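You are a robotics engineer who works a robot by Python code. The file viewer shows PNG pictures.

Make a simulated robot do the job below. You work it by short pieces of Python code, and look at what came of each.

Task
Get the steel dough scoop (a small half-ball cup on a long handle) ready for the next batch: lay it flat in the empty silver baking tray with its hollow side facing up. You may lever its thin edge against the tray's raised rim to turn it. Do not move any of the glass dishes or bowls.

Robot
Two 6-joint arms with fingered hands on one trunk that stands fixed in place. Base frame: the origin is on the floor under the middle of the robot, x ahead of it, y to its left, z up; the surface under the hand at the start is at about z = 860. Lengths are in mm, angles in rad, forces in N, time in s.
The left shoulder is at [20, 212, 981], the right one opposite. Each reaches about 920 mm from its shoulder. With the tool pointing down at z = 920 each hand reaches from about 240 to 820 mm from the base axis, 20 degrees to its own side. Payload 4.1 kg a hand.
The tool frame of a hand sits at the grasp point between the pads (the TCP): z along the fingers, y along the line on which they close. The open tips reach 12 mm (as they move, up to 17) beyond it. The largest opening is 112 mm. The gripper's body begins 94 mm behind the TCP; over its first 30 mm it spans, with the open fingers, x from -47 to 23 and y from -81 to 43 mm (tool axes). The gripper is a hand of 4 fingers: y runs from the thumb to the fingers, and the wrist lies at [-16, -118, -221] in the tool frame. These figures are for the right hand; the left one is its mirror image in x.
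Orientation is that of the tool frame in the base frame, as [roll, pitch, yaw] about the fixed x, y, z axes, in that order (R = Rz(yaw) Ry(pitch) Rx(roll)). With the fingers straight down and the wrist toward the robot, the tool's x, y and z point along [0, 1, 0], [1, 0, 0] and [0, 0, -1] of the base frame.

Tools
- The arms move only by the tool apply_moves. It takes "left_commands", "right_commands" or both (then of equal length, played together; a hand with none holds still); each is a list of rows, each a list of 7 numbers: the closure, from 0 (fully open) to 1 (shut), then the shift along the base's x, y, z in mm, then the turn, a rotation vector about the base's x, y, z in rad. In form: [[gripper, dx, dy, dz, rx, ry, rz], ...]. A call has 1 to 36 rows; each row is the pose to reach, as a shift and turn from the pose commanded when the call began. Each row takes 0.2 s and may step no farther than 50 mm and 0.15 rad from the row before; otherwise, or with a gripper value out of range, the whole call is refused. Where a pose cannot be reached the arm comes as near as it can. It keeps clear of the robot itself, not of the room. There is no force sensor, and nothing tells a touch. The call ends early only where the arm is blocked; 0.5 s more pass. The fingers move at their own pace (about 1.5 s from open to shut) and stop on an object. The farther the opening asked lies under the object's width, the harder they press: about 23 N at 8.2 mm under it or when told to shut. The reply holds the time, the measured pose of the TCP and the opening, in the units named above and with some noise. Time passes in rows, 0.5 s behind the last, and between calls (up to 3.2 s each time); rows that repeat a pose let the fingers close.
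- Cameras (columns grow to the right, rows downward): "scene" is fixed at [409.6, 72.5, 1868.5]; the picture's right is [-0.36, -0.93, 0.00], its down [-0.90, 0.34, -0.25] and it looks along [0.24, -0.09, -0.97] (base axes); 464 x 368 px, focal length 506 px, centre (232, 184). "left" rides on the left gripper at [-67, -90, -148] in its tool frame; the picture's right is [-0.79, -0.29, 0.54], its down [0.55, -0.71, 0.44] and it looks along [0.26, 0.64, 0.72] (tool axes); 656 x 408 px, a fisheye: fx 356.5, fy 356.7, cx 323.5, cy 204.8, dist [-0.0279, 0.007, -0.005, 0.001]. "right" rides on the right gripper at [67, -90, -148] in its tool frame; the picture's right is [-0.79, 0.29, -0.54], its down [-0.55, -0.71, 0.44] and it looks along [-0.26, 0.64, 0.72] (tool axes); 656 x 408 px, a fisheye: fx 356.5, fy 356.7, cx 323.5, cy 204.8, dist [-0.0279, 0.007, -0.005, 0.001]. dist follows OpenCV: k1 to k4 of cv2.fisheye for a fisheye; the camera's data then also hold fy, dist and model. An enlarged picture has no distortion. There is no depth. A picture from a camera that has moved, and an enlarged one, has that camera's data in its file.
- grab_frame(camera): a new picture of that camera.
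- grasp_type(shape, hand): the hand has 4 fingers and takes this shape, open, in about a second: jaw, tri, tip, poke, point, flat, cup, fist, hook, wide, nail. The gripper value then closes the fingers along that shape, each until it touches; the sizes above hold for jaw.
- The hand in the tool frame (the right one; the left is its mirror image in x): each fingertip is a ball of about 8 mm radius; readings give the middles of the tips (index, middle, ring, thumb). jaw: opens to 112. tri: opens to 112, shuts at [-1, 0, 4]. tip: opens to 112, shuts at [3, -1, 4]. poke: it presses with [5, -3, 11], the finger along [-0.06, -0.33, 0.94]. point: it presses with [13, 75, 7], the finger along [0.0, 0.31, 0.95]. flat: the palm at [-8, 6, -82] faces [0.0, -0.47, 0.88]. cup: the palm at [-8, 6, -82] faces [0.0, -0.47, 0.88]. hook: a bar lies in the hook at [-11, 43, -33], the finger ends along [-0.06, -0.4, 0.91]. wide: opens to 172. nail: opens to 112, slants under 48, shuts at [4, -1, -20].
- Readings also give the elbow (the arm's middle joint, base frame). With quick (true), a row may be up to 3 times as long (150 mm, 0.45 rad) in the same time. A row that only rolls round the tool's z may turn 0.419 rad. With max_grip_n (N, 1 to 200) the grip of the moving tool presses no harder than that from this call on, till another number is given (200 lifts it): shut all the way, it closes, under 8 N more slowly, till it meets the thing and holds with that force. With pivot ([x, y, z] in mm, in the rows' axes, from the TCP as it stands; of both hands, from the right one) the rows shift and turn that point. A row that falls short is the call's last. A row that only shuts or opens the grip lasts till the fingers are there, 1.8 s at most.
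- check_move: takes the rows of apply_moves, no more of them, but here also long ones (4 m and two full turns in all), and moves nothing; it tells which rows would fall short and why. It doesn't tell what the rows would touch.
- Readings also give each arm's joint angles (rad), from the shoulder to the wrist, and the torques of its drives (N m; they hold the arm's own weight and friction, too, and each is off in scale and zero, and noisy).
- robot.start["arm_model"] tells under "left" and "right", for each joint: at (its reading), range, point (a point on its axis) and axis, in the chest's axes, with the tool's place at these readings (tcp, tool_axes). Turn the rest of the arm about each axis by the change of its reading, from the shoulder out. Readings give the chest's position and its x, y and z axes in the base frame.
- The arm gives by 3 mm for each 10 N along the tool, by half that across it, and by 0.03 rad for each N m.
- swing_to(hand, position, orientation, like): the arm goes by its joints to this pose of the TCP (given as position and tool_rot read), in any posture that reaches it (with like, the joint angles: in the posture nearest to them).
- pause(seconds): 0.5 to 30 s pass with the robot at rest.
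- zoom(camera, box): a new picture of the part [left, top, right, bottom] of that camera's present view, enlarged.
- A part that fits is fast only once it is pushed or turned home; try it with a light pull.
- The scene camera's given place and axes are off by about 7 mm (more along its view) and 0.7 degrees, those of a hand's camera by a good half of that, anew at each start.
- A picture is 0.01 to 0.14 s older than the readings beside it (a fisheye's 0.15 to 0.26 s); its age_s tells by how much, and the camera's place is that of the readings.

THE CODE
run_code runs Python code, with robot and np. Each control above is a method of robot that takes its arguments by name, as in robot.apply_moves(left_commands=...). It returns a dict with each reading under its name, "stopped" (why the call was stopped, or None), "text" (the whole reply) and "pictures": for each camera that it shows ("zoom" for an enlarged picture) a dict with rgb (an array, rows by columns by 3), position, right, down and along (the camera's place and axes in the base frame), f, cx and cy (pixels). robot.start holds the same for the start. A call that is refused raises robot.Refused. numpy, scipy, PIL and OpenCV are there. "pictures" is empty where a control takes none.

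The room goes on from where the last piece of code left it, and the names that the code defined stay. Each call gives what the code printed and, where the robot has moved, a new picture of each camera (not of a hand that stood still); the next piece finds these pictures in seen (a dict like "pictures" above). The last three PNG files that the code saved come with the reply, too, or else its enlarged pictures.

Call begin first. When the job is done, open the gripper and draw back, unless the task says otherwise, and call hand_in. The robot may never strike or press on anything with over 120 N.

Request:
begin()

```text
The code runs in /workdir/runs/start0.
time_s: 0.0
left_position: [432.2, 168.8, 1080.5]
left_tool_rot: [3.141, 0.0, 1.57]
left_width: 111.7
left_shape: jaw
left_fingertips: [[-11.5, 62.4, 3.7], [11.3, 64.3, 3.8], [34.0, 64.2, 0.9], [-0.5, -64.5, 2.1]]
left_joint angles: [-0.552, 0.007, 0.0, 2.135, -0.902, 0.773, 1.031]
left_joint torques: [-2.73, -5.75, 0.16, -7.15, -1.22, -0.52, 0.03]
left_elbow: [53.3, 318.4, 1337.2]
right_position: [535.7, -188.0, 1128.8]
right_tool_rot: [-3.141, 0.002, 1.571]
right_width: 111.4
right_shape: jaw
right_fingertips: [[11.7, 63.3, 3.5], [-11.0, 64.0, 4.0], [-33.8, 64.5, -0.4], [-0.4, -63.6, 1.9]]
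right_joint angles: [-0.438, 0.244, 0.0, 1.623, -0.705, 0.89, 0.668]
right_joint torques: [-6.08, -11.12, 0.12, -6.93, -1.86, -1.04, 0.02]
right_elbow: [132.2, -281.9, 1331.7]
chest position: [0.2, -0.6, 980.0]
chest axes: [[1.0, 0.0, 0.0], [0.0, 1.0, 0.0], [0.0, 0.0, 1.0]]
at 0 s; pictures: scene, right, left
```

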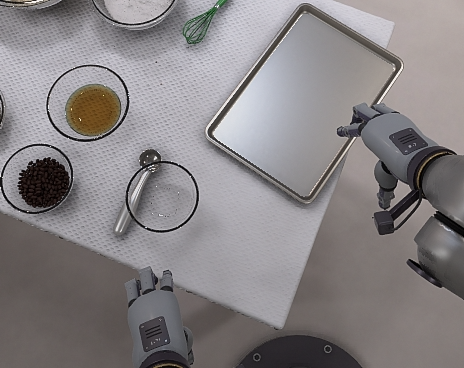

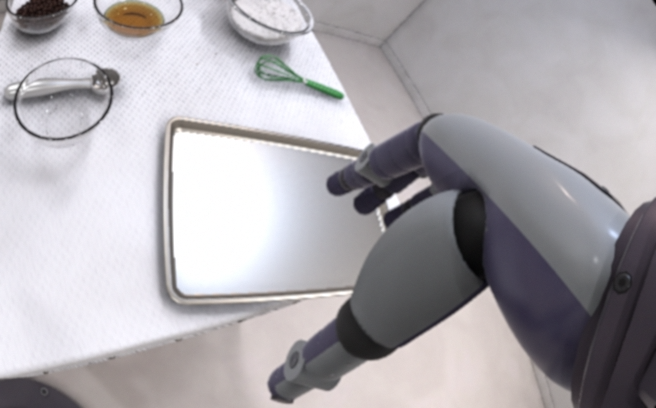

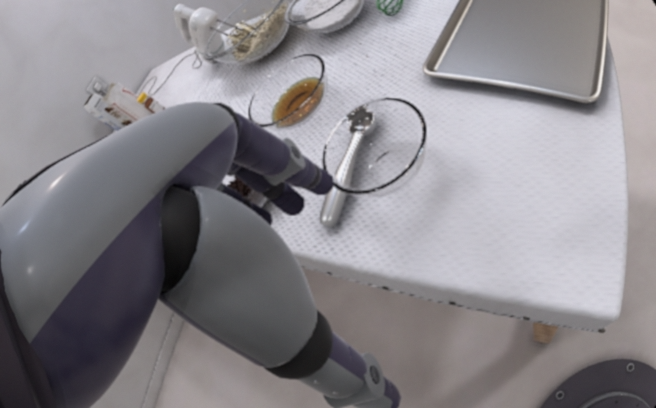

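```python
import json
print(robot.start.keys())
for k,v in robot.start['pictures'].items():
    print(k,{a:b for a,b in v.items() if a!='rgb'})
print(robot.start['arm_model'])
from PIL import Image
z=robot.zoom(camera='scene',box=[100,135,210,245])
Image.fromarray(z['pictures']['zoom']['rgb']).save('a.png')
print({a:b for a,b in z['pictures']['zoom'].items() if a!='rgb'}, z['pictures']['zoom']['rgb'].shape)
z2=robot.zoom(camera='left',box=[290,80,450,240])
Image.fromarray(z2['pictures']['zoom']['rgb']).save('b.png')
z3=robot.zoom(camera='right',box=[0,30,150,160])
Image.fromarray(z3['pictures']['zoom']['rgb']).save('c.png')
```

```text
dict_keys(['stopped', 'text', 'time_s', 'left_position', 'left_tool_rot', 'left_width', 'left_shape', 'left_fingertips', 'left_joint angles', 'left_joint torques', 'left_elbow', 'right_position', 'right_tool_rot', 'right_width', 'right_shape', 'right_fingertips', 'right_joint angles', 'right_joint torques', 'right_elbow', 'chest position', 'chest axes', 'pictures', 'arm_model'])
scene {'position': array([ 409.6,   72.5, 1868.5]), 'right': array([-0.3558, -0.9345,  0.    ]), 'down': array([-0.9041,  0.3442, -0.2534]), 'along': array([ 0.2368, -0.0902, -0.9674]), 'f': 505.5, 'cx': 232.0, 'cy': 184.0, 'age_s': 0.025}
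right {'position': array([ 445.6, -121.9, 1275.5]), 'right': array([ 0.2861, -0.7922,  0.539 ]), 'down': array([-0.7108, -0.5527, -0.435 ]), 'along': array([ 0.6425, -0.2587, -0.7213]), 'f': 356.5, 'cx': 323.5, 'cy': 204.8, 'fy': 356.7, 'dist': array([-0.0279,  0.007 , -0.005 ,  0.001 ]), 'model': 'fisheye', 'age_s': 0.208}
left {'position': array([ 342.3,  101.7, 1227.9]), 'right': array([-0.2864, -0.7924, -0.5385]), 'down': array([-0.7098,  0.5531, -0.4363]), 'along': array([ 0.6436,  0.2574, -0.7208]), 'f': 356.5, 'cx': 323.5, 'cy': 204.8, 'fy': 356.7, 'dist': array([-0.0279,  0.007 , -0.005 ,  0.001 ]), 'model': 'fisheye', 'age_s': 0.249}
{'left': {'at': [-0.55205, 0.00698, 0.0, 2.13384, -0.90286, 0.77353, 1.03132], 'range': [[-2.25147, 2.25147], [-1.46608, 2.05949], [0.0, 0.0], [0.03491, 2.56563], [-2.86234, 2.86234], [-2.00713, 2.00713], [-3.00197, 3.00197]], 'point': [[20.0, 156.6, -151.4], [20.0, 211.9, 0.0], [20.7, 249.8, 105.0], [53.1, 320.3, 356.4], [134.2, 267.2, 356.7], [314.0, 184.8, 321.1], [356.1, 184.8, 265.2]], 'axis': [[0.0, 0.3429, 0.9394], [0.5244, 0.7999, -0.292], [0.0, 0.0, 0.0], [0.5244, 0.7999, -0.292], [-0.7169, 0.5998, 0.3555], [0.6855, 0.5134, 0.5162], [-0.6017, 0.0003, 0.7988]], 'slides': [False, False, False, False, False, False, False], 'tcp': [432.2, 168.3, 99.8], 'tool_axes': [[0.0004, 1.0, 0.0], [1.0, -0.0004, -0.0002], [-0.0002, 0.0, -1.0]]}, 'right': {'at': [-0.43843, 0.24452, 0.0, 1.62333, -0.70476, 0.88994, 0.66864], 'range': [[-2.25147, 2.25147], [-1.46608, 2.05949], [0.0, 0.0], [0.03491, 2.56563], [-2.86234, 2.86234], [-2.00713, 2.00713], [-3.00197, 3.00197]], 'point': [[20.0, -156.6, -151.4], [20.0, -211.9, 0.0], [44.5, -238.3, 105.7], [133.5, -282.8, 349.2], [220.9, -247.2, 371.2], [417.2, -204.3, 368.6], [459.4, -204.3, 312.7]],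 'axis': [[0.0, 0.3429, -0.9394], [-0.4244, 0.8506, 0.3105], [0.0, 0.0, 0.0], [-0.4244, 0.8506, 0.3105], [0.8658, 0.4816, -0.1359], [-0.4951, 0.7847, -0.3729], [0.6017, 0.0, -0.7987]], 'slides': [False, False, False, False, False, False, False], 'tcp': [535.4, -187.8, 147.2], 'tool_axes': [[0.0, 1.0, 0.0001], [1.0, 0.0, -0.0001], [-0.0001, 0.0001, -1.0]]}}
{'position': array([ 409.6,   72.5, 1868.5]), 'right': array([-0.3558, -0.9345,  0.    ]), 'down': array([-0.9041,  0.3442, -0.2534]), 'along': array([ 0.2368, -0.0902, -0.9674]), 'f': 1691.2, 'cx': 489.6, 'cy': 163.9, 'age_s': 0.025} (368, 464, 3)
at 0 s; pictures: a.png, b.png, c.png
```

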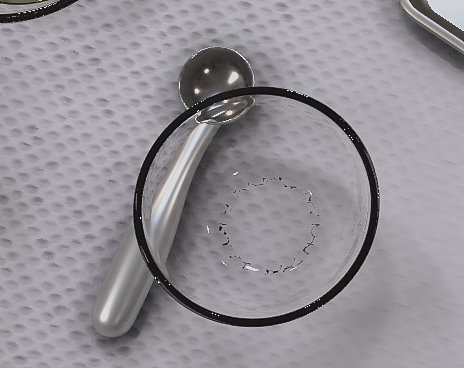

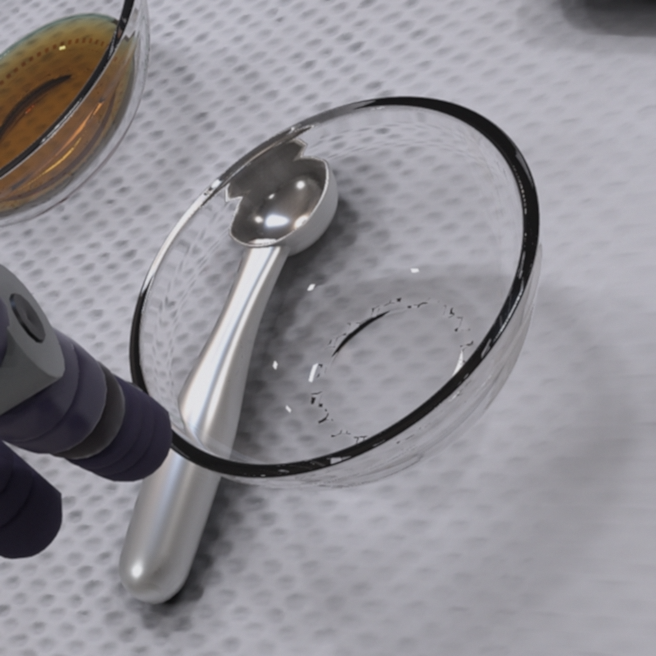

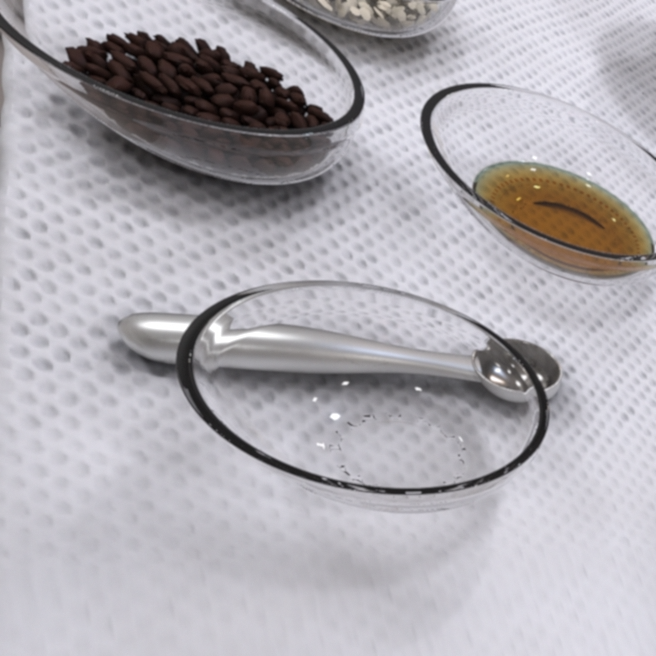

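```python
import cv2
from scipy.spatial.transform import Rotation as Rot
def ray(cam,u,v):
    if cam.get('model')=='fisheye':
        K=np.array([[cam['f'],0,cam['cx']],[0,cam['fy'],cam['cy']],[0,0,1.]])
        p=cv2.fisheye.undistortPoints(np.array([[[u,v]]],float),K,np.array(cam['dist'],float))[0,0]
        x,y=p
    else:
        x=(u-cam['cx'])/cam['f']; y=(v-cam['cy'])/cam.get('fy',cam['f'])
    d=np.array(cam['along'])+x*np.array(cam['right'])+y*np.array(cam['down'])
    return np.array(cam['position'],float), d/np.linalg.norm(d)
def onz(cam,u,v,z):
    o,d=ray(cam,u,v); return o+d*(z-o[2])/d[2]
def proj(cam,P):
    P=np.atleast_2d(np.array(P,float))-cam['position']
    c=np.stack([P@cam['right'],P@cam['down'],P@cam['along']],1)
    if cam.get('model')=='fisheye':
        r=np.hypot(c[:,0],c[:,1]); th=np.arctan2(r,c[:,2]); k=cam['dist']
        td=th*(1+k[0]*th**2+k[1]*th**4+k[2]*th**6+k[3]*th**8)
        return np.stack([cam['cx']+cam['f']*td*c[:,0]/r,cam['cy']+cam['fy']*td*c[:,1]/r],1)
    return np.stack([cam['cx']+cam['f']*c[:,0]/c[:,2],cam['cy']+cam.get('fy',cam['f'])*c[:,1]/c[:,2]],1)
def tri(obs):
    A=np.zeros((3,3));b=np.zeros(3);rs=[]
    for cam,u,v in obs:
        o,d=ray(cam,u,v);M=np.eye(3)-np.outer(d,d);A+=M;b+=M@o;rs.append((o,M))
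    P=np.linalg.solve(A,b)
    return P.round(1),[round(float(np.linalg.norm(M@(P-o))),1) for o,M in rs]
S=robot.start['pictures']
zs=z['pictures']['zoom'];zl=z2['pictures']['zoom'];zr=z3['pictures']['zoom']
print('butt',tri([(zs,111,327),(zl,148,588),(zr,122,330)]))
print('cup',tri([(zs,217,84),(zl,280,197),(zr,517,366)]))
print('tray corners',tri([(S['scene'],207,133),(S['right'],170,121),(S['left'],426,72)]))
print(tri([(S['scene'],308,202),(S['right'],171,300),(S['left'],597,100)]))
for p in [(207,133),(308,202),(403,64),(304,4)]: print(onz(S['scene'],*p,880))
for p in [(281,329),(0,210),(394,22)]: print(onz(S['scene'],*p,860))
print('bowl rim',tri([(zs,257,207),(zl,335,287),(zr,364,388)]))
z4=robot.zoom(camera='scene',box=[130,140,170,180])
Image.fromarray(z4['pictures']['zoom']['rgb']).save('a.png')
z5=robot.zoom(camera='left',box=[335,95,390,150])
Image.fromarray(z5['pictures']['zoom']['rgb']).save('b.png')
z6=robot.zoom(camera='right',box=[80,55,135,110])
Image.fromarray(z6['pictures']['zoom']['rgb']).save('c.png')
```

```text
butt (array([636.5, 231.6, 870.1]), [7.0, 6.5, 3.7])
cup (array([758.2, 121.9, 872.9]), [4.1, 3.7, 3.9])
tray corners (array([772.3,  -6.3, 868.1]), [6.3, 6.1, 3.5])
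(array([ 554.9, -147. ,  871.2]), [9.5, 7.7, 10.0])
[772.33546447 -10.10966886 880.        ]
[ 562.5823932  -148.64393022  880.        ]
[ 770.31405153 -459.23964567  880.        ]
[ 982.14027221 -317.26566055  880.        ]
[354.30648402  -7.06076009 860.        ]
[773.31548041 439.09624561 860.        ]
[ 879.0500222  -496.49768656  860.        ]
bowl rim (array([660.5, 122.1, 914. ]), [7.2, 5.1, 6.2])
at 0 s; pictures: a.png, b.png, c.png
```

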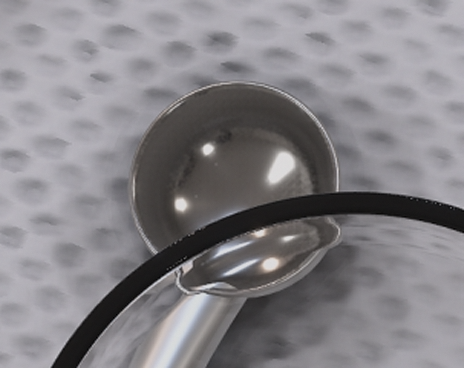

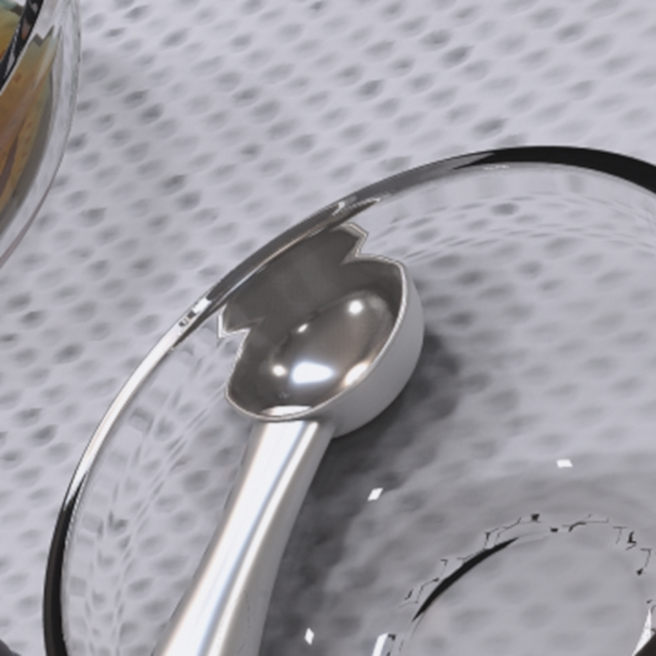

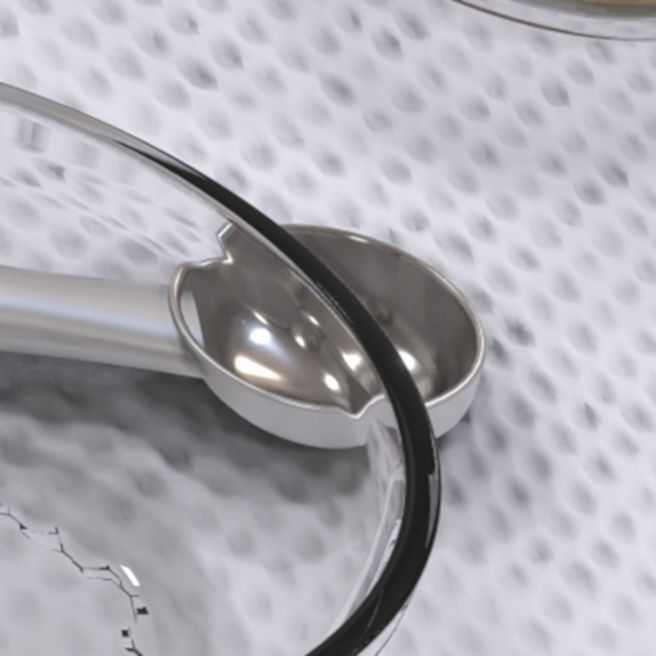

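```python
def circ(P):
    P=np.array(P)[:,:2];A=np.c_[2*P,np.ones(len(P))];s=np.linalg.lstsq(A,(P**2).sum(1),rcond=None)[0]
    return s[:2].round(1),round(float(np.sqrt(s[2]+s[0]**2+s[1]**2)),1)
sc=S['scene']
print('choc',circ([onz(sc,u,v,915) for u,v in [(1,180),(73,177),(38,144),(36,213)]]))
print('honey',circ([onz(sc,u,v,915) for u,v in [(47,104),(129,101),(89,65),(86,140)]]))
print('empty',circ([onz(zs,u,v,915) for u,v in [(135,210),(379,203),(260,87),(255,326)]]))
z=robot.zoom(camera='scene',box=[0,60,260,300])
Image.fromarray(z['pictures']['zoom']['rgb']).resize((928,736),Image.LANCZOS).save('a.png')
def Rof(rpy): return Rot.from_euler('xyz',rpy)
def Rdown(a):  # tool y at base angle a (deg)
    a=np.radians(a);y=np.array([np.cos(a),np.sin(a),0]);zz=np.array([0,0,-1.]);return Rot.from_matrix(np.c_[np.cross(y,zz),y,zz])
st=robot.start
for h in ['left','right']:
    p0=np.array(st[h+'_position']);R0=Rof(st[h+'_tool_rot'])
    for P,a in [((650,220,870),48),((700,-180,870),0),((700,-180,870),34)]:
        rv=(Rdown(a)*R0.inv()).as_rotvec()
        r=robot.check_move(**{h+'_commands':[[0,*(np.array(P)+[0,0,100]-p0),*rv],[0,*(np.array(P)-p0),*rv]]})
        print(h,P,a,r['text'])
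```

```text
choc (array([790.2, 335.5]), 70.2)
honey (array([909.2, 195.9]), 82.9)
empty (array([668.3, 118.1]), 70.8)
left (650, 220, 870) 48 every row is in reach
left fingertips at the last pose, as now bent (base frame): [[701.0, 258.0, 866.0], [685.0, 274.0, 866.0], [667.0, 290.0, 870.0], [607.0, 172.0, 868.0]]
left (700, -180, 870) 0 left hand would fall short: row 1, 2 (row 1: the arm would meet the other arm; short by 87.0 mm and 0.0 rad; no clear posture reaches the last pose from here; it does with the tool turned by [0.0, -0.524, 0.0] rad about the base axes)
left fingertips at the last pose, as now bent (base frame): [[763.0, -192.0, 866.0], [764.0, -169.0, 866.0], [764.0, -146.0, 870.0], [636.0, -181.0, 868.0]]
left (700, -180, 870) 34 left hand would fall short: row 1, 2 (row 1: the arm would meet the other arm; short by 134.0 mm and 0.175 rad; no clear posture reaches the last pose from here)
left fingertips at the last pose, as now bent (base frame): [[759.0, -155.0, 866.0], [747.0, -136.0, 866.0], [734.0, -117.0, 870.0], [647.0, -216.0, 868.0]]
right (650, 220, 870) 48 right hand would fall short: row 1, 2 (row 1: the arm is stretched; short by 39.0 mm and 0.07 rad; no clear posture reaches the last pose from here; it does with the tool turned by [0.192, -0.175, 0.0] rad about the base axes)
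right fingertips at the last pose, as now bent (base frame): [[683.0, 275.0, 865.0], [701.0, 260.0, 865.0], [718.0, 245.0, 869.0], [607.0, 173.0, 867.0]]
right (700, -180, 870) 0 every row is in reach
right fingertips at the last pose, as now bent (base frame): [[763.0, -168.0, 865.0], [764.0, -191.0, 865.0], [764.0, -214.0, 869.0], [636.0, -180.0, 867.0]]
right (700, -180, 870) 34 every row is in reach
right fingertips at the last pose, as now bent (base frame): [[745.0, -135.0, 865.0], [759.0, -153.0, 865.0], [772.0, -172.0, 869.0], [647.0, -216.0, 867.0]]
at 0 s; pictures: scene, a.png
```

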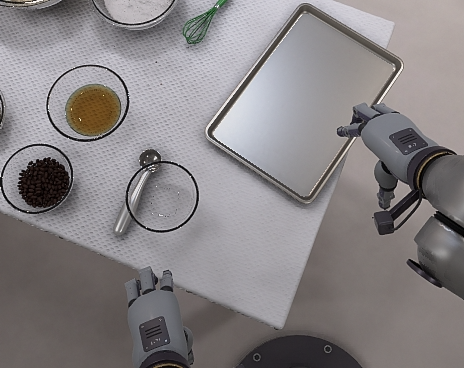

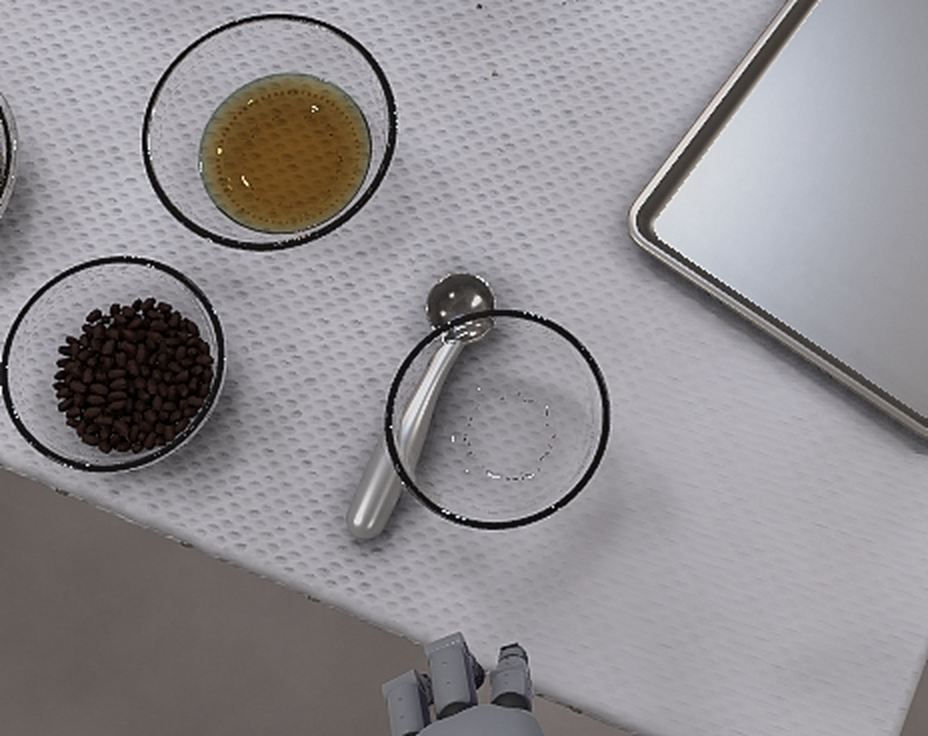

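```python
cmd={h:[np.array(st[h+'_position'],float),Rof(st[h+'_tool_rot']),0.0] for h in ['left','right']}
last=st
def rows_to(h,way,step=25,astep=0.1):
    p0,R0,g0=cmd[h];p,R,g=p0,R0,g0;rows=[]
    for P,Rn,gn in way:
        P=p if P is None else np.array(P,float);Rn=R if Rn is None else Rn;gn=g if gn is None else gn
        rv=(Rn*R.inv()).as_rotvec()
        n=max(1,int(np.ceil(max(np.linalg.norm(P-p)/step,np.linalg.norm(rv)/astep))))
        for i in range(1,n+1):
            t=i/n
            rows.append([float(g+(gn-g)*t),*map(float,p+(P-p)*t-p0),*map(float,(Rot.from_rotvec(rv*t)*R*R0.inv()).as_rotvec())])
        p,R,g=P,Rn,gn
    return rows,[p,R,g]
def show(r,h):
    print('t',r['time_s'],'stopped',r['stopped'],h,r[h+'_position'],r[h+'_tool_rot'],'w',r[h+'_width'],'err',(np.array(r[h+'_position'])-cmd[h][0]).round(1))
    print('  tips',r[h+'_fingertips'],'tq',r[h+'_joint torques'])
def go(h,way,step=25,astep=0.1,**kw):
    global last
    rows,end=rows_to(h,way,step,astep)
    assert len(rows)<=36,len(rows)
    c=robot.check_move(**{h+'_commands':rows})
    if 'every row is in reach' not in c['text']:
        print(c['text']);raise RuntimeError('not in reach')
    r=robot.apply_moves(**{h+'_commands':rows},**kw);last=r
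    cmd[h]=end
    if r['stopped']:
        print(r['text']);cmd[h]=[np.array(r[h+'_position'],float),Rof(r[h+'_tool_rot']),end[2]]
    show(r,h);return r
def save(pic,name,scale=1):
    im=Image.fromarray(pic['rgb'])
    if scale!=1: im=im.resize((int(im.width*scale),int(im.height*scale)),Image.LANCZOS)
    im.save(name)
def zoom(cam,box,name=None,scale=1):
    p=robot.zoom(camera=cam,box=[int(b) for b in box])['pictures']['zoom']
    if name: save(p,name,scale)
    return p
def zoomat(cam,P,half,name=None,scale=1):
    f=robot.grab_frame(camera=cam)['pictures'][cam]
    u,v=proj(f,P)[0];H,W=f['rgb'].shape[:2]
    u=np.clip(u,half,W-half);v=np.clip(v,half,H-half)
    return zoom(cam,[u-half,v-half,u+half,v+half],name,scale)
r=go('left',[((650,260,1040),Rdown(48),0)])
print(r['text'])
A1=zoomat('left',(690,170,875),130,'a.png')
```

```text
t 2.7 stopped None left [648.7, 259.6, 1042.5] [3.141, 0.002, 2.409] w 111.7 err [-1.3 -0.4  2.5]
  tips [[-11.5, 62.4, 3.7], [11.3, 64.3, 3.8], [34.0, 64.2, 0.9], [-0.5, -64.5, 2.1]] tq [-6.68, -18.05, 0.41, -6.43, -1.56, -0.25, 0.06]
time_s: 2.7
left_position: [648.7, 259.6, 1042.5]
left_tool_rot: [3.141, 0.002, 2.409]
left_width: 111.7
left_shape: jaw
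left_fingertips: [[-11.5, 62.4, 3.7], [11.3, 64.3, 3.8], [34.0, 64.2, 0.9], [-0.5, -64.5, 2.1]]
left_joint angles: [-0.286, 0.658, 0.0, 1.278, -1.009, 1.169, 1.45]
left_joint torques: [-6.68, -18.05, 0.41, -6.43, -1.56, -0.25, 0.06]
left_elbow: [266.9, 239.8, 1261.4]
right_position: [535.7, -188.0, 1128.9]
right_tool_rot: [-3.141, 0.002, 1.571]
right_width: 111.4
right_shape: jaw
right_fingertips: [[11.7, 63.3, 3.5], [-11.0, 64.0, 4.0], [-33.8, 64.5, -0.4], [-0.4, -63.6, 1.9]]
right_joint angles: [-0.438, 0.244, 0.0, 1.623, -0.705, 0.89, 0.668]
right_joint torques: [-5.75, -10.9, -0.03, -7.33, -1.79, -0.98, 0.01]
right_elbow: [132.2, -281.9, 1331.7]
left joints allow a turn about the tool's z of: [1.745, -0.524]
chest position: [0.2, -0.6, 980.0]
chest axes: [[1.0, 0.0, 0.0001], [0.0, 1.0, 0.0], [-0.0001, 0.0, 1.0]]
at 3 s; pictures: scene, left, a.png
```

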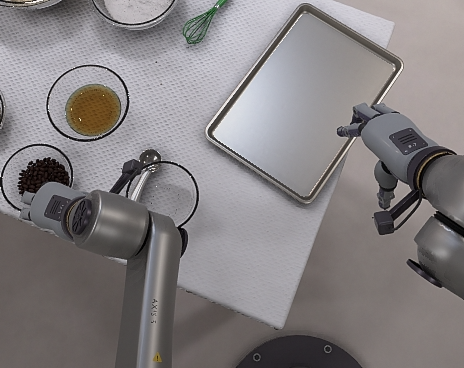

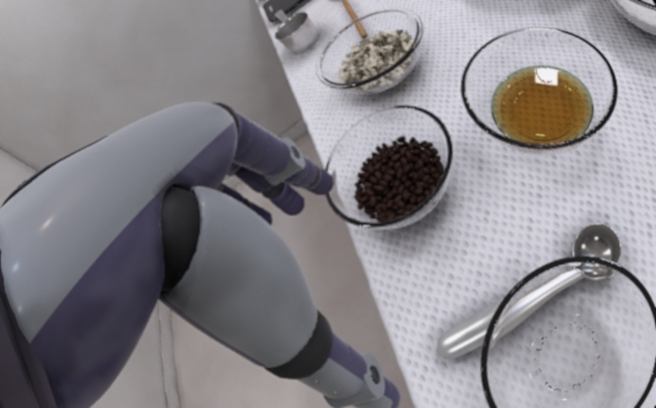

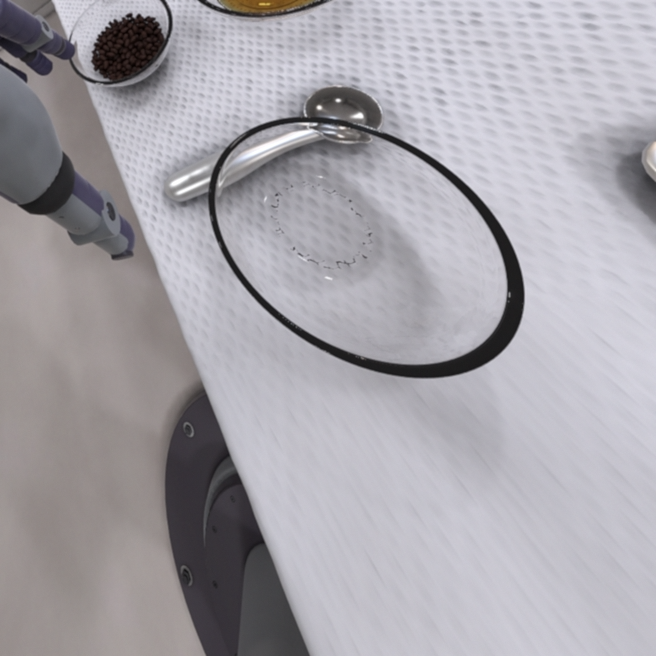

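```python
F1=robot.grab_frame(camera='left')['pictures']['left']
A1=zoom('left',[420,200,656,408],'a.png',1.3)
r=go('left',[((650,330,1010),Rdown(-15),0)])
F2=robot.grab_frame(camera='left')['pictures']['left']
print(proj(F2,[(636,232,870),(758,122,873),(660,122,914)]))
A2=zoomat('left',(690,170,875),110,'b.png',1.3)
```

```text
t 5.3 stopped None left [650.4, 329.9, 1009.8] [-3.14, -0.003, 1.304] w 111.7 err [ 0.4 -0.1 -0.2]
  tips [[-11.5, 62.4, 3.7], [11.3, 64.3, 3.8], [34.0, 64.2, 0.9], [-0.5, -64.5, 2.1]] tq [-6.53, -18.03, 0.25, -7.22, -0.58, -0.8, 0.07]
[[506.75222879 245.3937465 ]
 [480.94432816  97.634781  ]
 [555.40647744 110.54260608]]
at 5 s; pictures: scene, left, a.png, b.png
```

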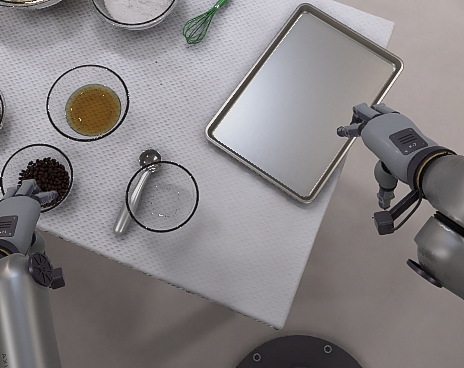

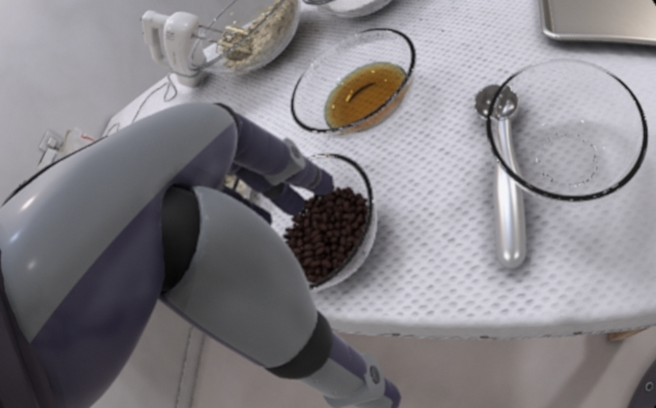

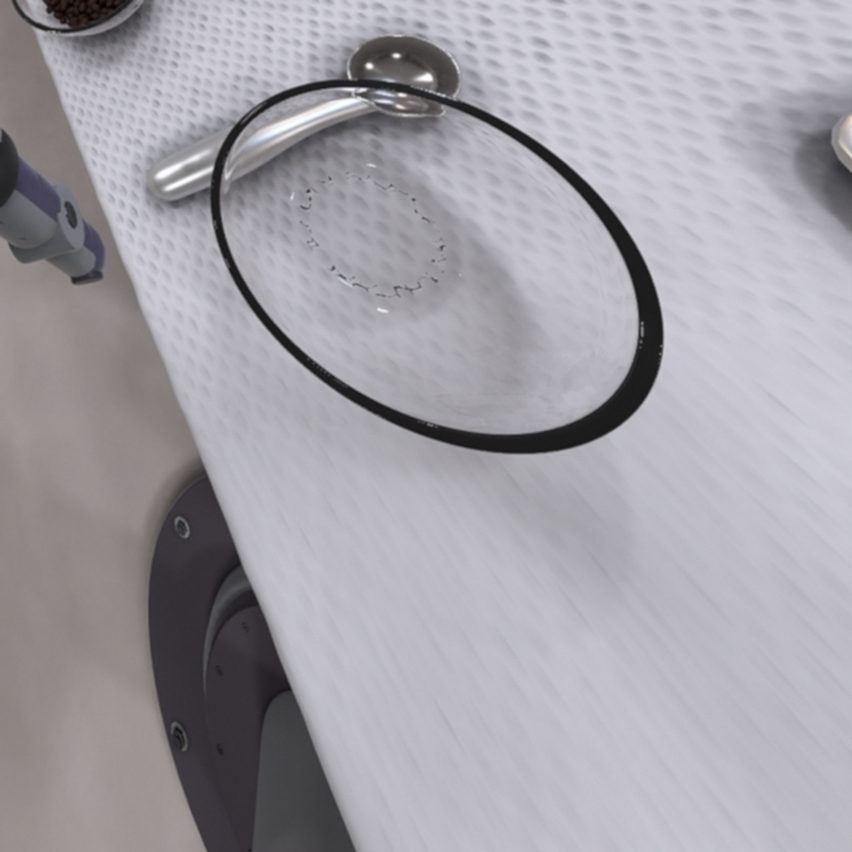

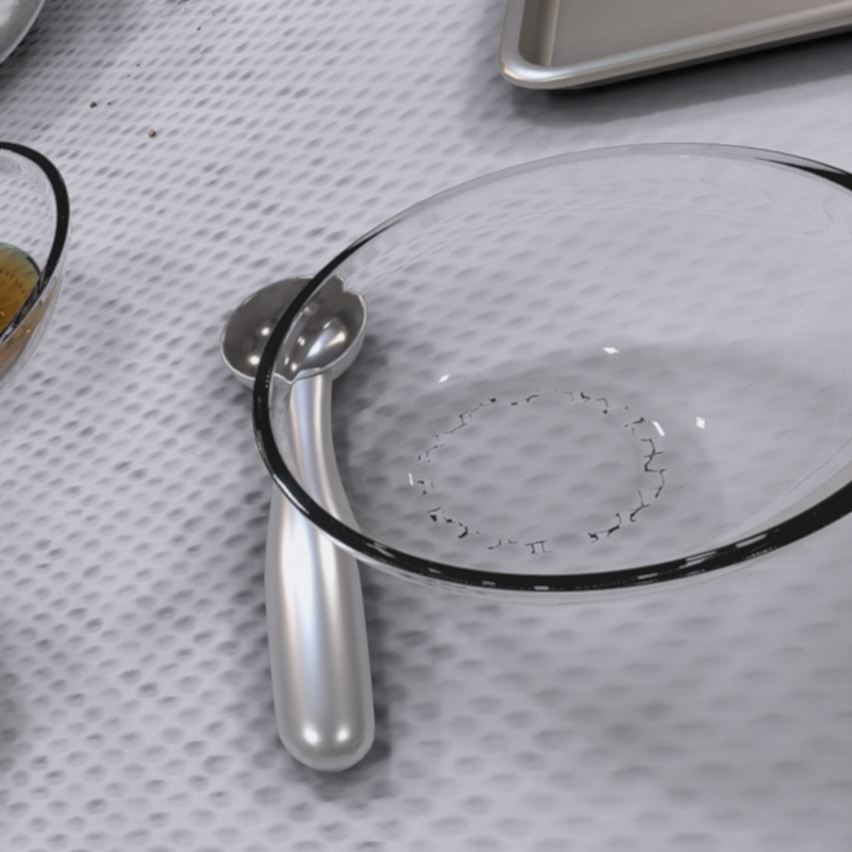

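```python
r=go('left',[((770,310,1020),Rdown(-35),0)])
F3=robot.grab_frame(camera='left')['pictures']['left']
print(F3['position'],proj(F3,[(636,232,870),(758,122,873),(660,122,914)]))
A3=zoomat('left',(690,170,875),130,'a.png',1.3)
save(F3,'b.png',2)
```

```text
left hand would fall short: row 3, 4, 5 (row 3: the arm is stretched; short by 17.0 mm and 0.052 rad; no clear posture reaches the last pose from here; it does with the tool turned by [0.087, -0.524, 0.0] rad about the base axes)
left fingertips at the last pose, as now bent (base frame): [[815.0, 264.0, 1016.0], [829.0, 282.0, 1016.0], [842.0, 301.0, 1020.0], [718.0, 346.0, 1018.0]]
Traceback (most recent call last):
  File "code6", line 2, in <module>
    r=go('left',[((770,310,1020),Rdown(-35),0)])
  File "code4", line 24, in go
    print(c['text']);raise RuntimeError('not in reach')
                     ^^^^^^^^^^^^^^^^^^^^^^^^^^^^^^^^^^
RuntimeError: not in reach
at 5 s; pictures: scene
```

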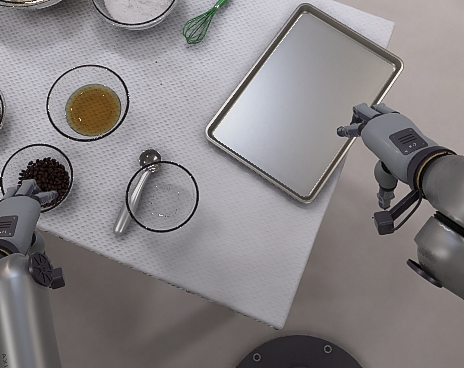

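```python
r=go('left',[((715,290,990),Rdown(5),0)])
F3=robot.grab_frame(camera='left')['pictures']['left']
print(F3['position'],proj(F3,[(636,232,870),(758,122,873),(660,122,914)]))
A3=zoomat('left',(690,170,875),110,'a.png',1.3)
save(F3,'b.png',2)
```

```text
t 6.6 stopped None left [717.1, 288.2, 990.9] [-3.139, -0.001, 1.66] w 111.7 err [ 2.1 -1.8  0.9]
  tips [[-11.5, 62.4, 3.7], [11.3, 64.3, 3.8], [34.0, 64.2, 0.9], [-0.5, -64.5, 2.1]] tq [-7.14, -20.99, 0.36, -6.77, -1.12, -0.93, 0.1]
[ 633.7  214.5 1139.2] [[509.58006023 381.06895544]
 [560.69630905 175.1450278 ]
 [637.62756647 258.16420832]]
at 7 s; pictures: scene, left, a.png, b.png
```

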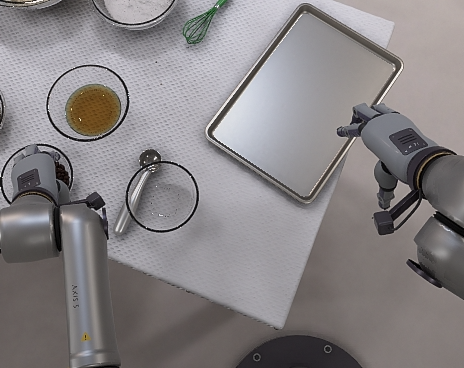

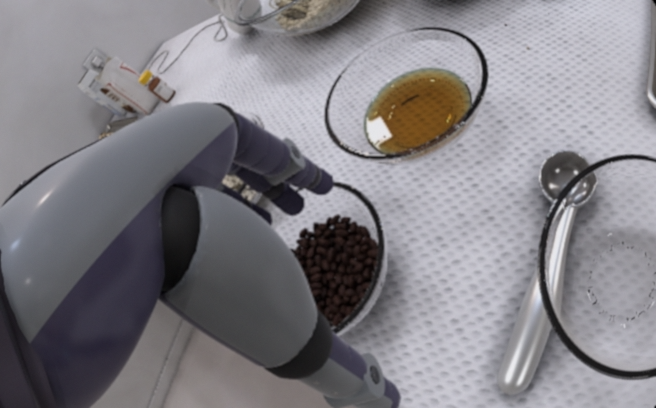

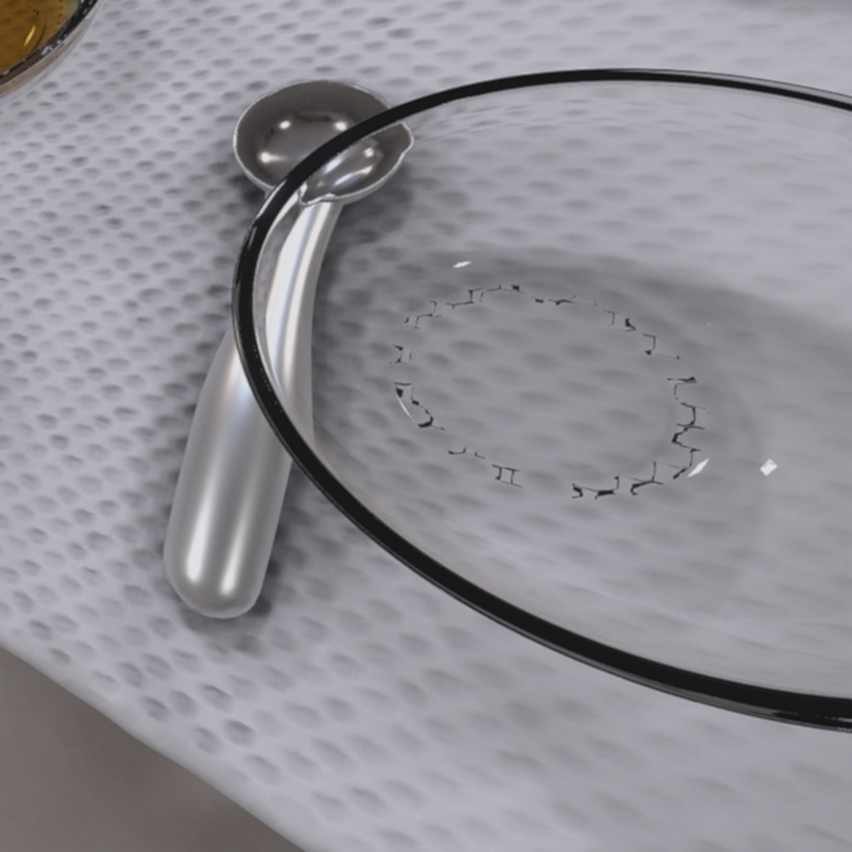

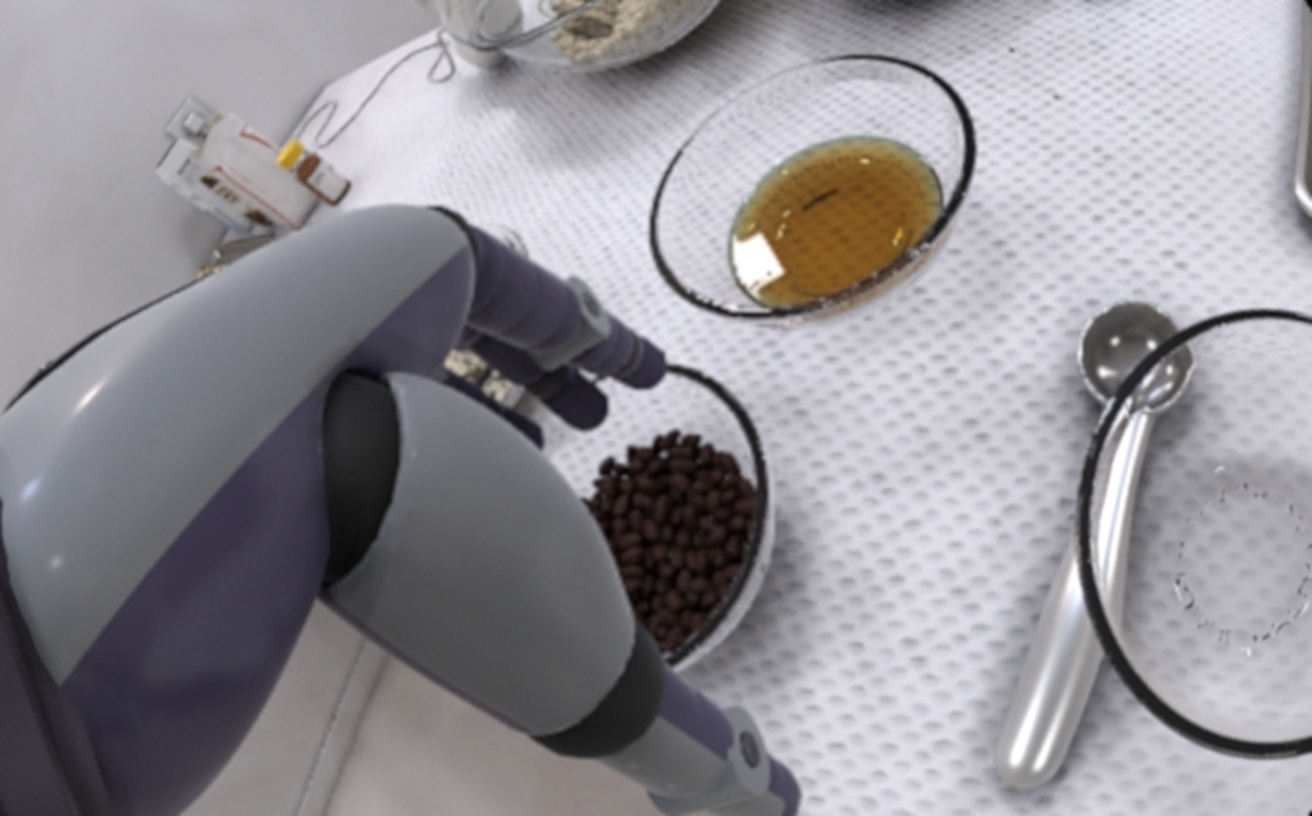

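```python
from scipy.optimize import least_squares
s=1.3
rimpts=[(A1,[(216,200),(250,114),(350,84),(500,122),(600,203),(652,340),(610,417),(520,444),(400,413),(290,338),(230,260)]),
(A2,[(262,400),(290,315),(350,250),(500,173),(680,146),(800,164),(290,490),(400,560),(550,582),(700,562),(840,505)]),
(A3,[(242,300),(280,197),(400,113),(620,75),(800,92),(275,415),(400,548),(600,662),(830,711)])]
def fitrim(rp,x0,s=1.3):
    def res(x):
        return np.array([np.linalg.norm(onz(c,u/s,v/s,x[2])[:2]-x[:2])-x[3] for c,pts in rp for u,v in pts])
    o=least_squares(res,x0);return o.x.round(1),o.fun.round(1)
print(fitrim(rimpts,[660,122,914,71]))
print('butt ball centre',tri([(A1,171/s,180/s),(A2,326/s,728/s),(A3,212/s,577/s)]))
print('cup',tri([(A1,403/s,72/s),(A2,293/s,331/s),(A3,320/s,140/s)]))
print('speck',tri([(A2,152/s,133/s),(F3,1057/2,97/2)]),tri([(A2,94/s,104/s),(F3,1012/2,50/2)]))
def ortho(c,z,x0=560,x1=860,y0=20,y1=320,k=3):
    xs=np.arange(x1,x0,-1/k);ys=np.arange(y1,y0,-1/k)
    X,Y=np.meshgrid(xs,ys,indexing='ij');uv=proj(c,np.c_[X.ravel(),Y.ravel(),np.full(X.size,z)]).astype(np.float32)
    return cv2.remap(c['rgb'],uv[:,0].reshape(X.shape),uv[:,1].reshape(X.shape),cv2.INTER_CUBIC)
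# table height by correlation in a free patch
for (a,b,nm) in [(F1,F2,'12'),(F1,F3,'13'),(F2,F3,'23')]:
    out=[]
    for zt in np.arange(845,875,1.):
        I=[cv2.cvtColor(ortho(c,zt,720,800,200,250,2),cv2.COLOR_RGB2GRAY).astype(float) for c in (a,b)]
        I=[i-cv2.GaussianBlur(i,(0,0),8) for i in I]
        out.append((round(np.corrcoef(I[0].ravel(),I[1].ravel())[0,1],2),zt))
    print(nm,sorted(out)[::-1][:4])
Image.fromarray(np.hstack([ortho(c,870,k=2) for c in (A1,A2,A3)])).save('a.png')
```

```text
(array([660. , 115.4, 897.6,  75.2]), array([ 3.6,  7.3,  4.8,  2.8, -0.6, -4.4, -5.6, -5.7, -6.4, -4.2,  1.4,
       -7.4, -7.3, -5.3, -0.8,  3.5,  5.1, -3.6,  0.1,  3.1,  5.5,  7.6,
       -1.3, -0. ,  2.3,  4.7,  5.8, -2. , -2.1, -0.1, -0.6]))
butt ball centre (array([638.7, 230.5, 843.9]), [6.3, 3.2, 3.2])
cup (array([754.5, 114.5, 862. ]), [8.4, 9.0, 1.5])
speck (array([894.5,  45.9, 868.8]), [8.9, 8.9]) (array([913. ,  57.4, 895.5]), [9.5, 9.5])
12 [(np.float64(0.23), np.float64(872.0)), (np.float64(0.21), np.float64(873.0)), (np.float64(0.2), np.float64(871.0)), (np.float64(0.19), np.float64(862.0))]
13 [(np.float64(0.11), np.float64(871.0)), (np.float64(0.11), np.float64(870.0)), (np.float64(0.1), np.float64(873.0)), (np.float64(0.1), np.float64(872.0))]
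23 [(np.float64(0.62), np.float64(855.0)), (np.float64(0.61), np.float64(856.0)), (np.float64(0.59), np.float64(854.0)), (np.float64(0.58), np.float64(857.0))]
at 7 s; pictures: a.png
```

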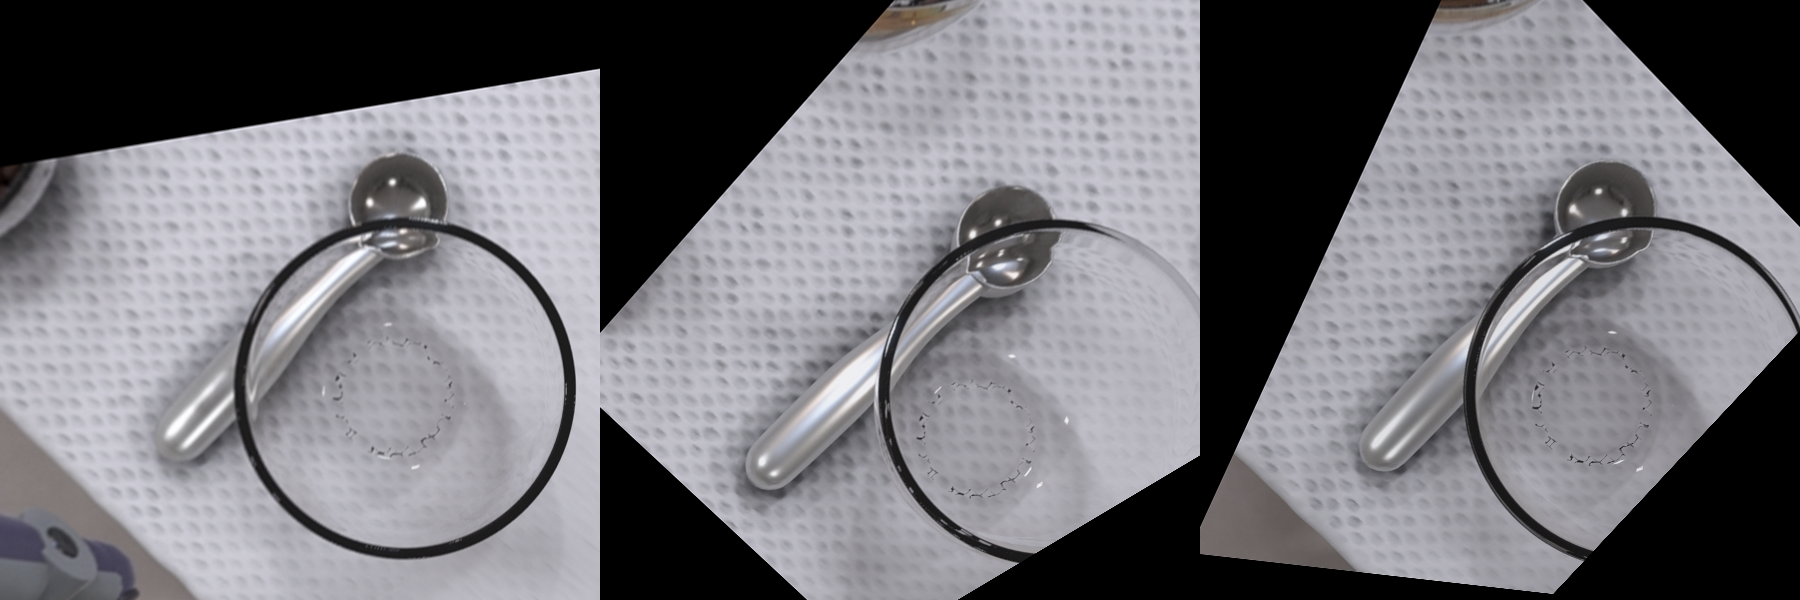

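```python
for c in (F2,A2,F3,A3): print({a:b for a,b in c.items() if a!='rgb'})
ims=[ortho(c,858,500,1000,-100,400,1.5) for c in (S['left'],F1,F2,F3)]
Image.fromarray(np.vstack([np.hstack(ims[:2]),np.hstack(ims[2:])])).save('a.png')
```

```text
{'position': array([ 545.7,  289.9, 1157.1]), 'right': array([-0.4843, -0.6877, -0.5409]), 'down': array([-0.5412,  0.7212, -0.4324]), 'along': array([ 0.6875,  0.0833, -0.7214]), 'f': 356.5, 'cx': 323.5, 'cy': 204.8, 'fy': 356.7, 'dist': array([-0.0279,  0.007 , -0.005 ,  0.001 ]), 'model': 'fisheye', 'age_s': 0.247}
{'position': array([ 545.7,  289.9, 1157.1]), 'right': array([-0.4843, -0.6877, -0.5409]), 'down': array([-0.5412,  0.7212, -0.4324]), 'along': array([ 0.6875,  0.0833, -0.7214]), 'f': 642.6, 'cx': -129.9, 'cy': 462.3, 'age_s': 0.247}
{'position': array([ 633.7,  214.5, 1139.2]), 'right': array([-0.2172, -0.8136, -0.5393]), 'down': array([-0.7568,  0.4894, -0.4334]), 'along': array([ 0.6165,  0.3141, -0.722 ]), 'f': 356.5, 'cx': 323.5, 'cy': 204.8, 'fy': 356.7, 'dist': array([-0.0279,  0.007 , -0.005 ,  0.001 ]), 'model': 'fisheye', 'age_s': 0.236}
{'position': array([ 633.7,  214.5, 1139.2]), 'right': array([-0.2172, -0.8136, -0.5393]), 'down': array([-0.7568,  0.4894, -0.4334]), 'along': array([ 0.6165,  0.3141, -0.722 ]), 'f': 480.0, 'cx': -158.0, 'cy': 150.6, 'age_s': 0.236}
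at 7 s; pictures: a.png
```

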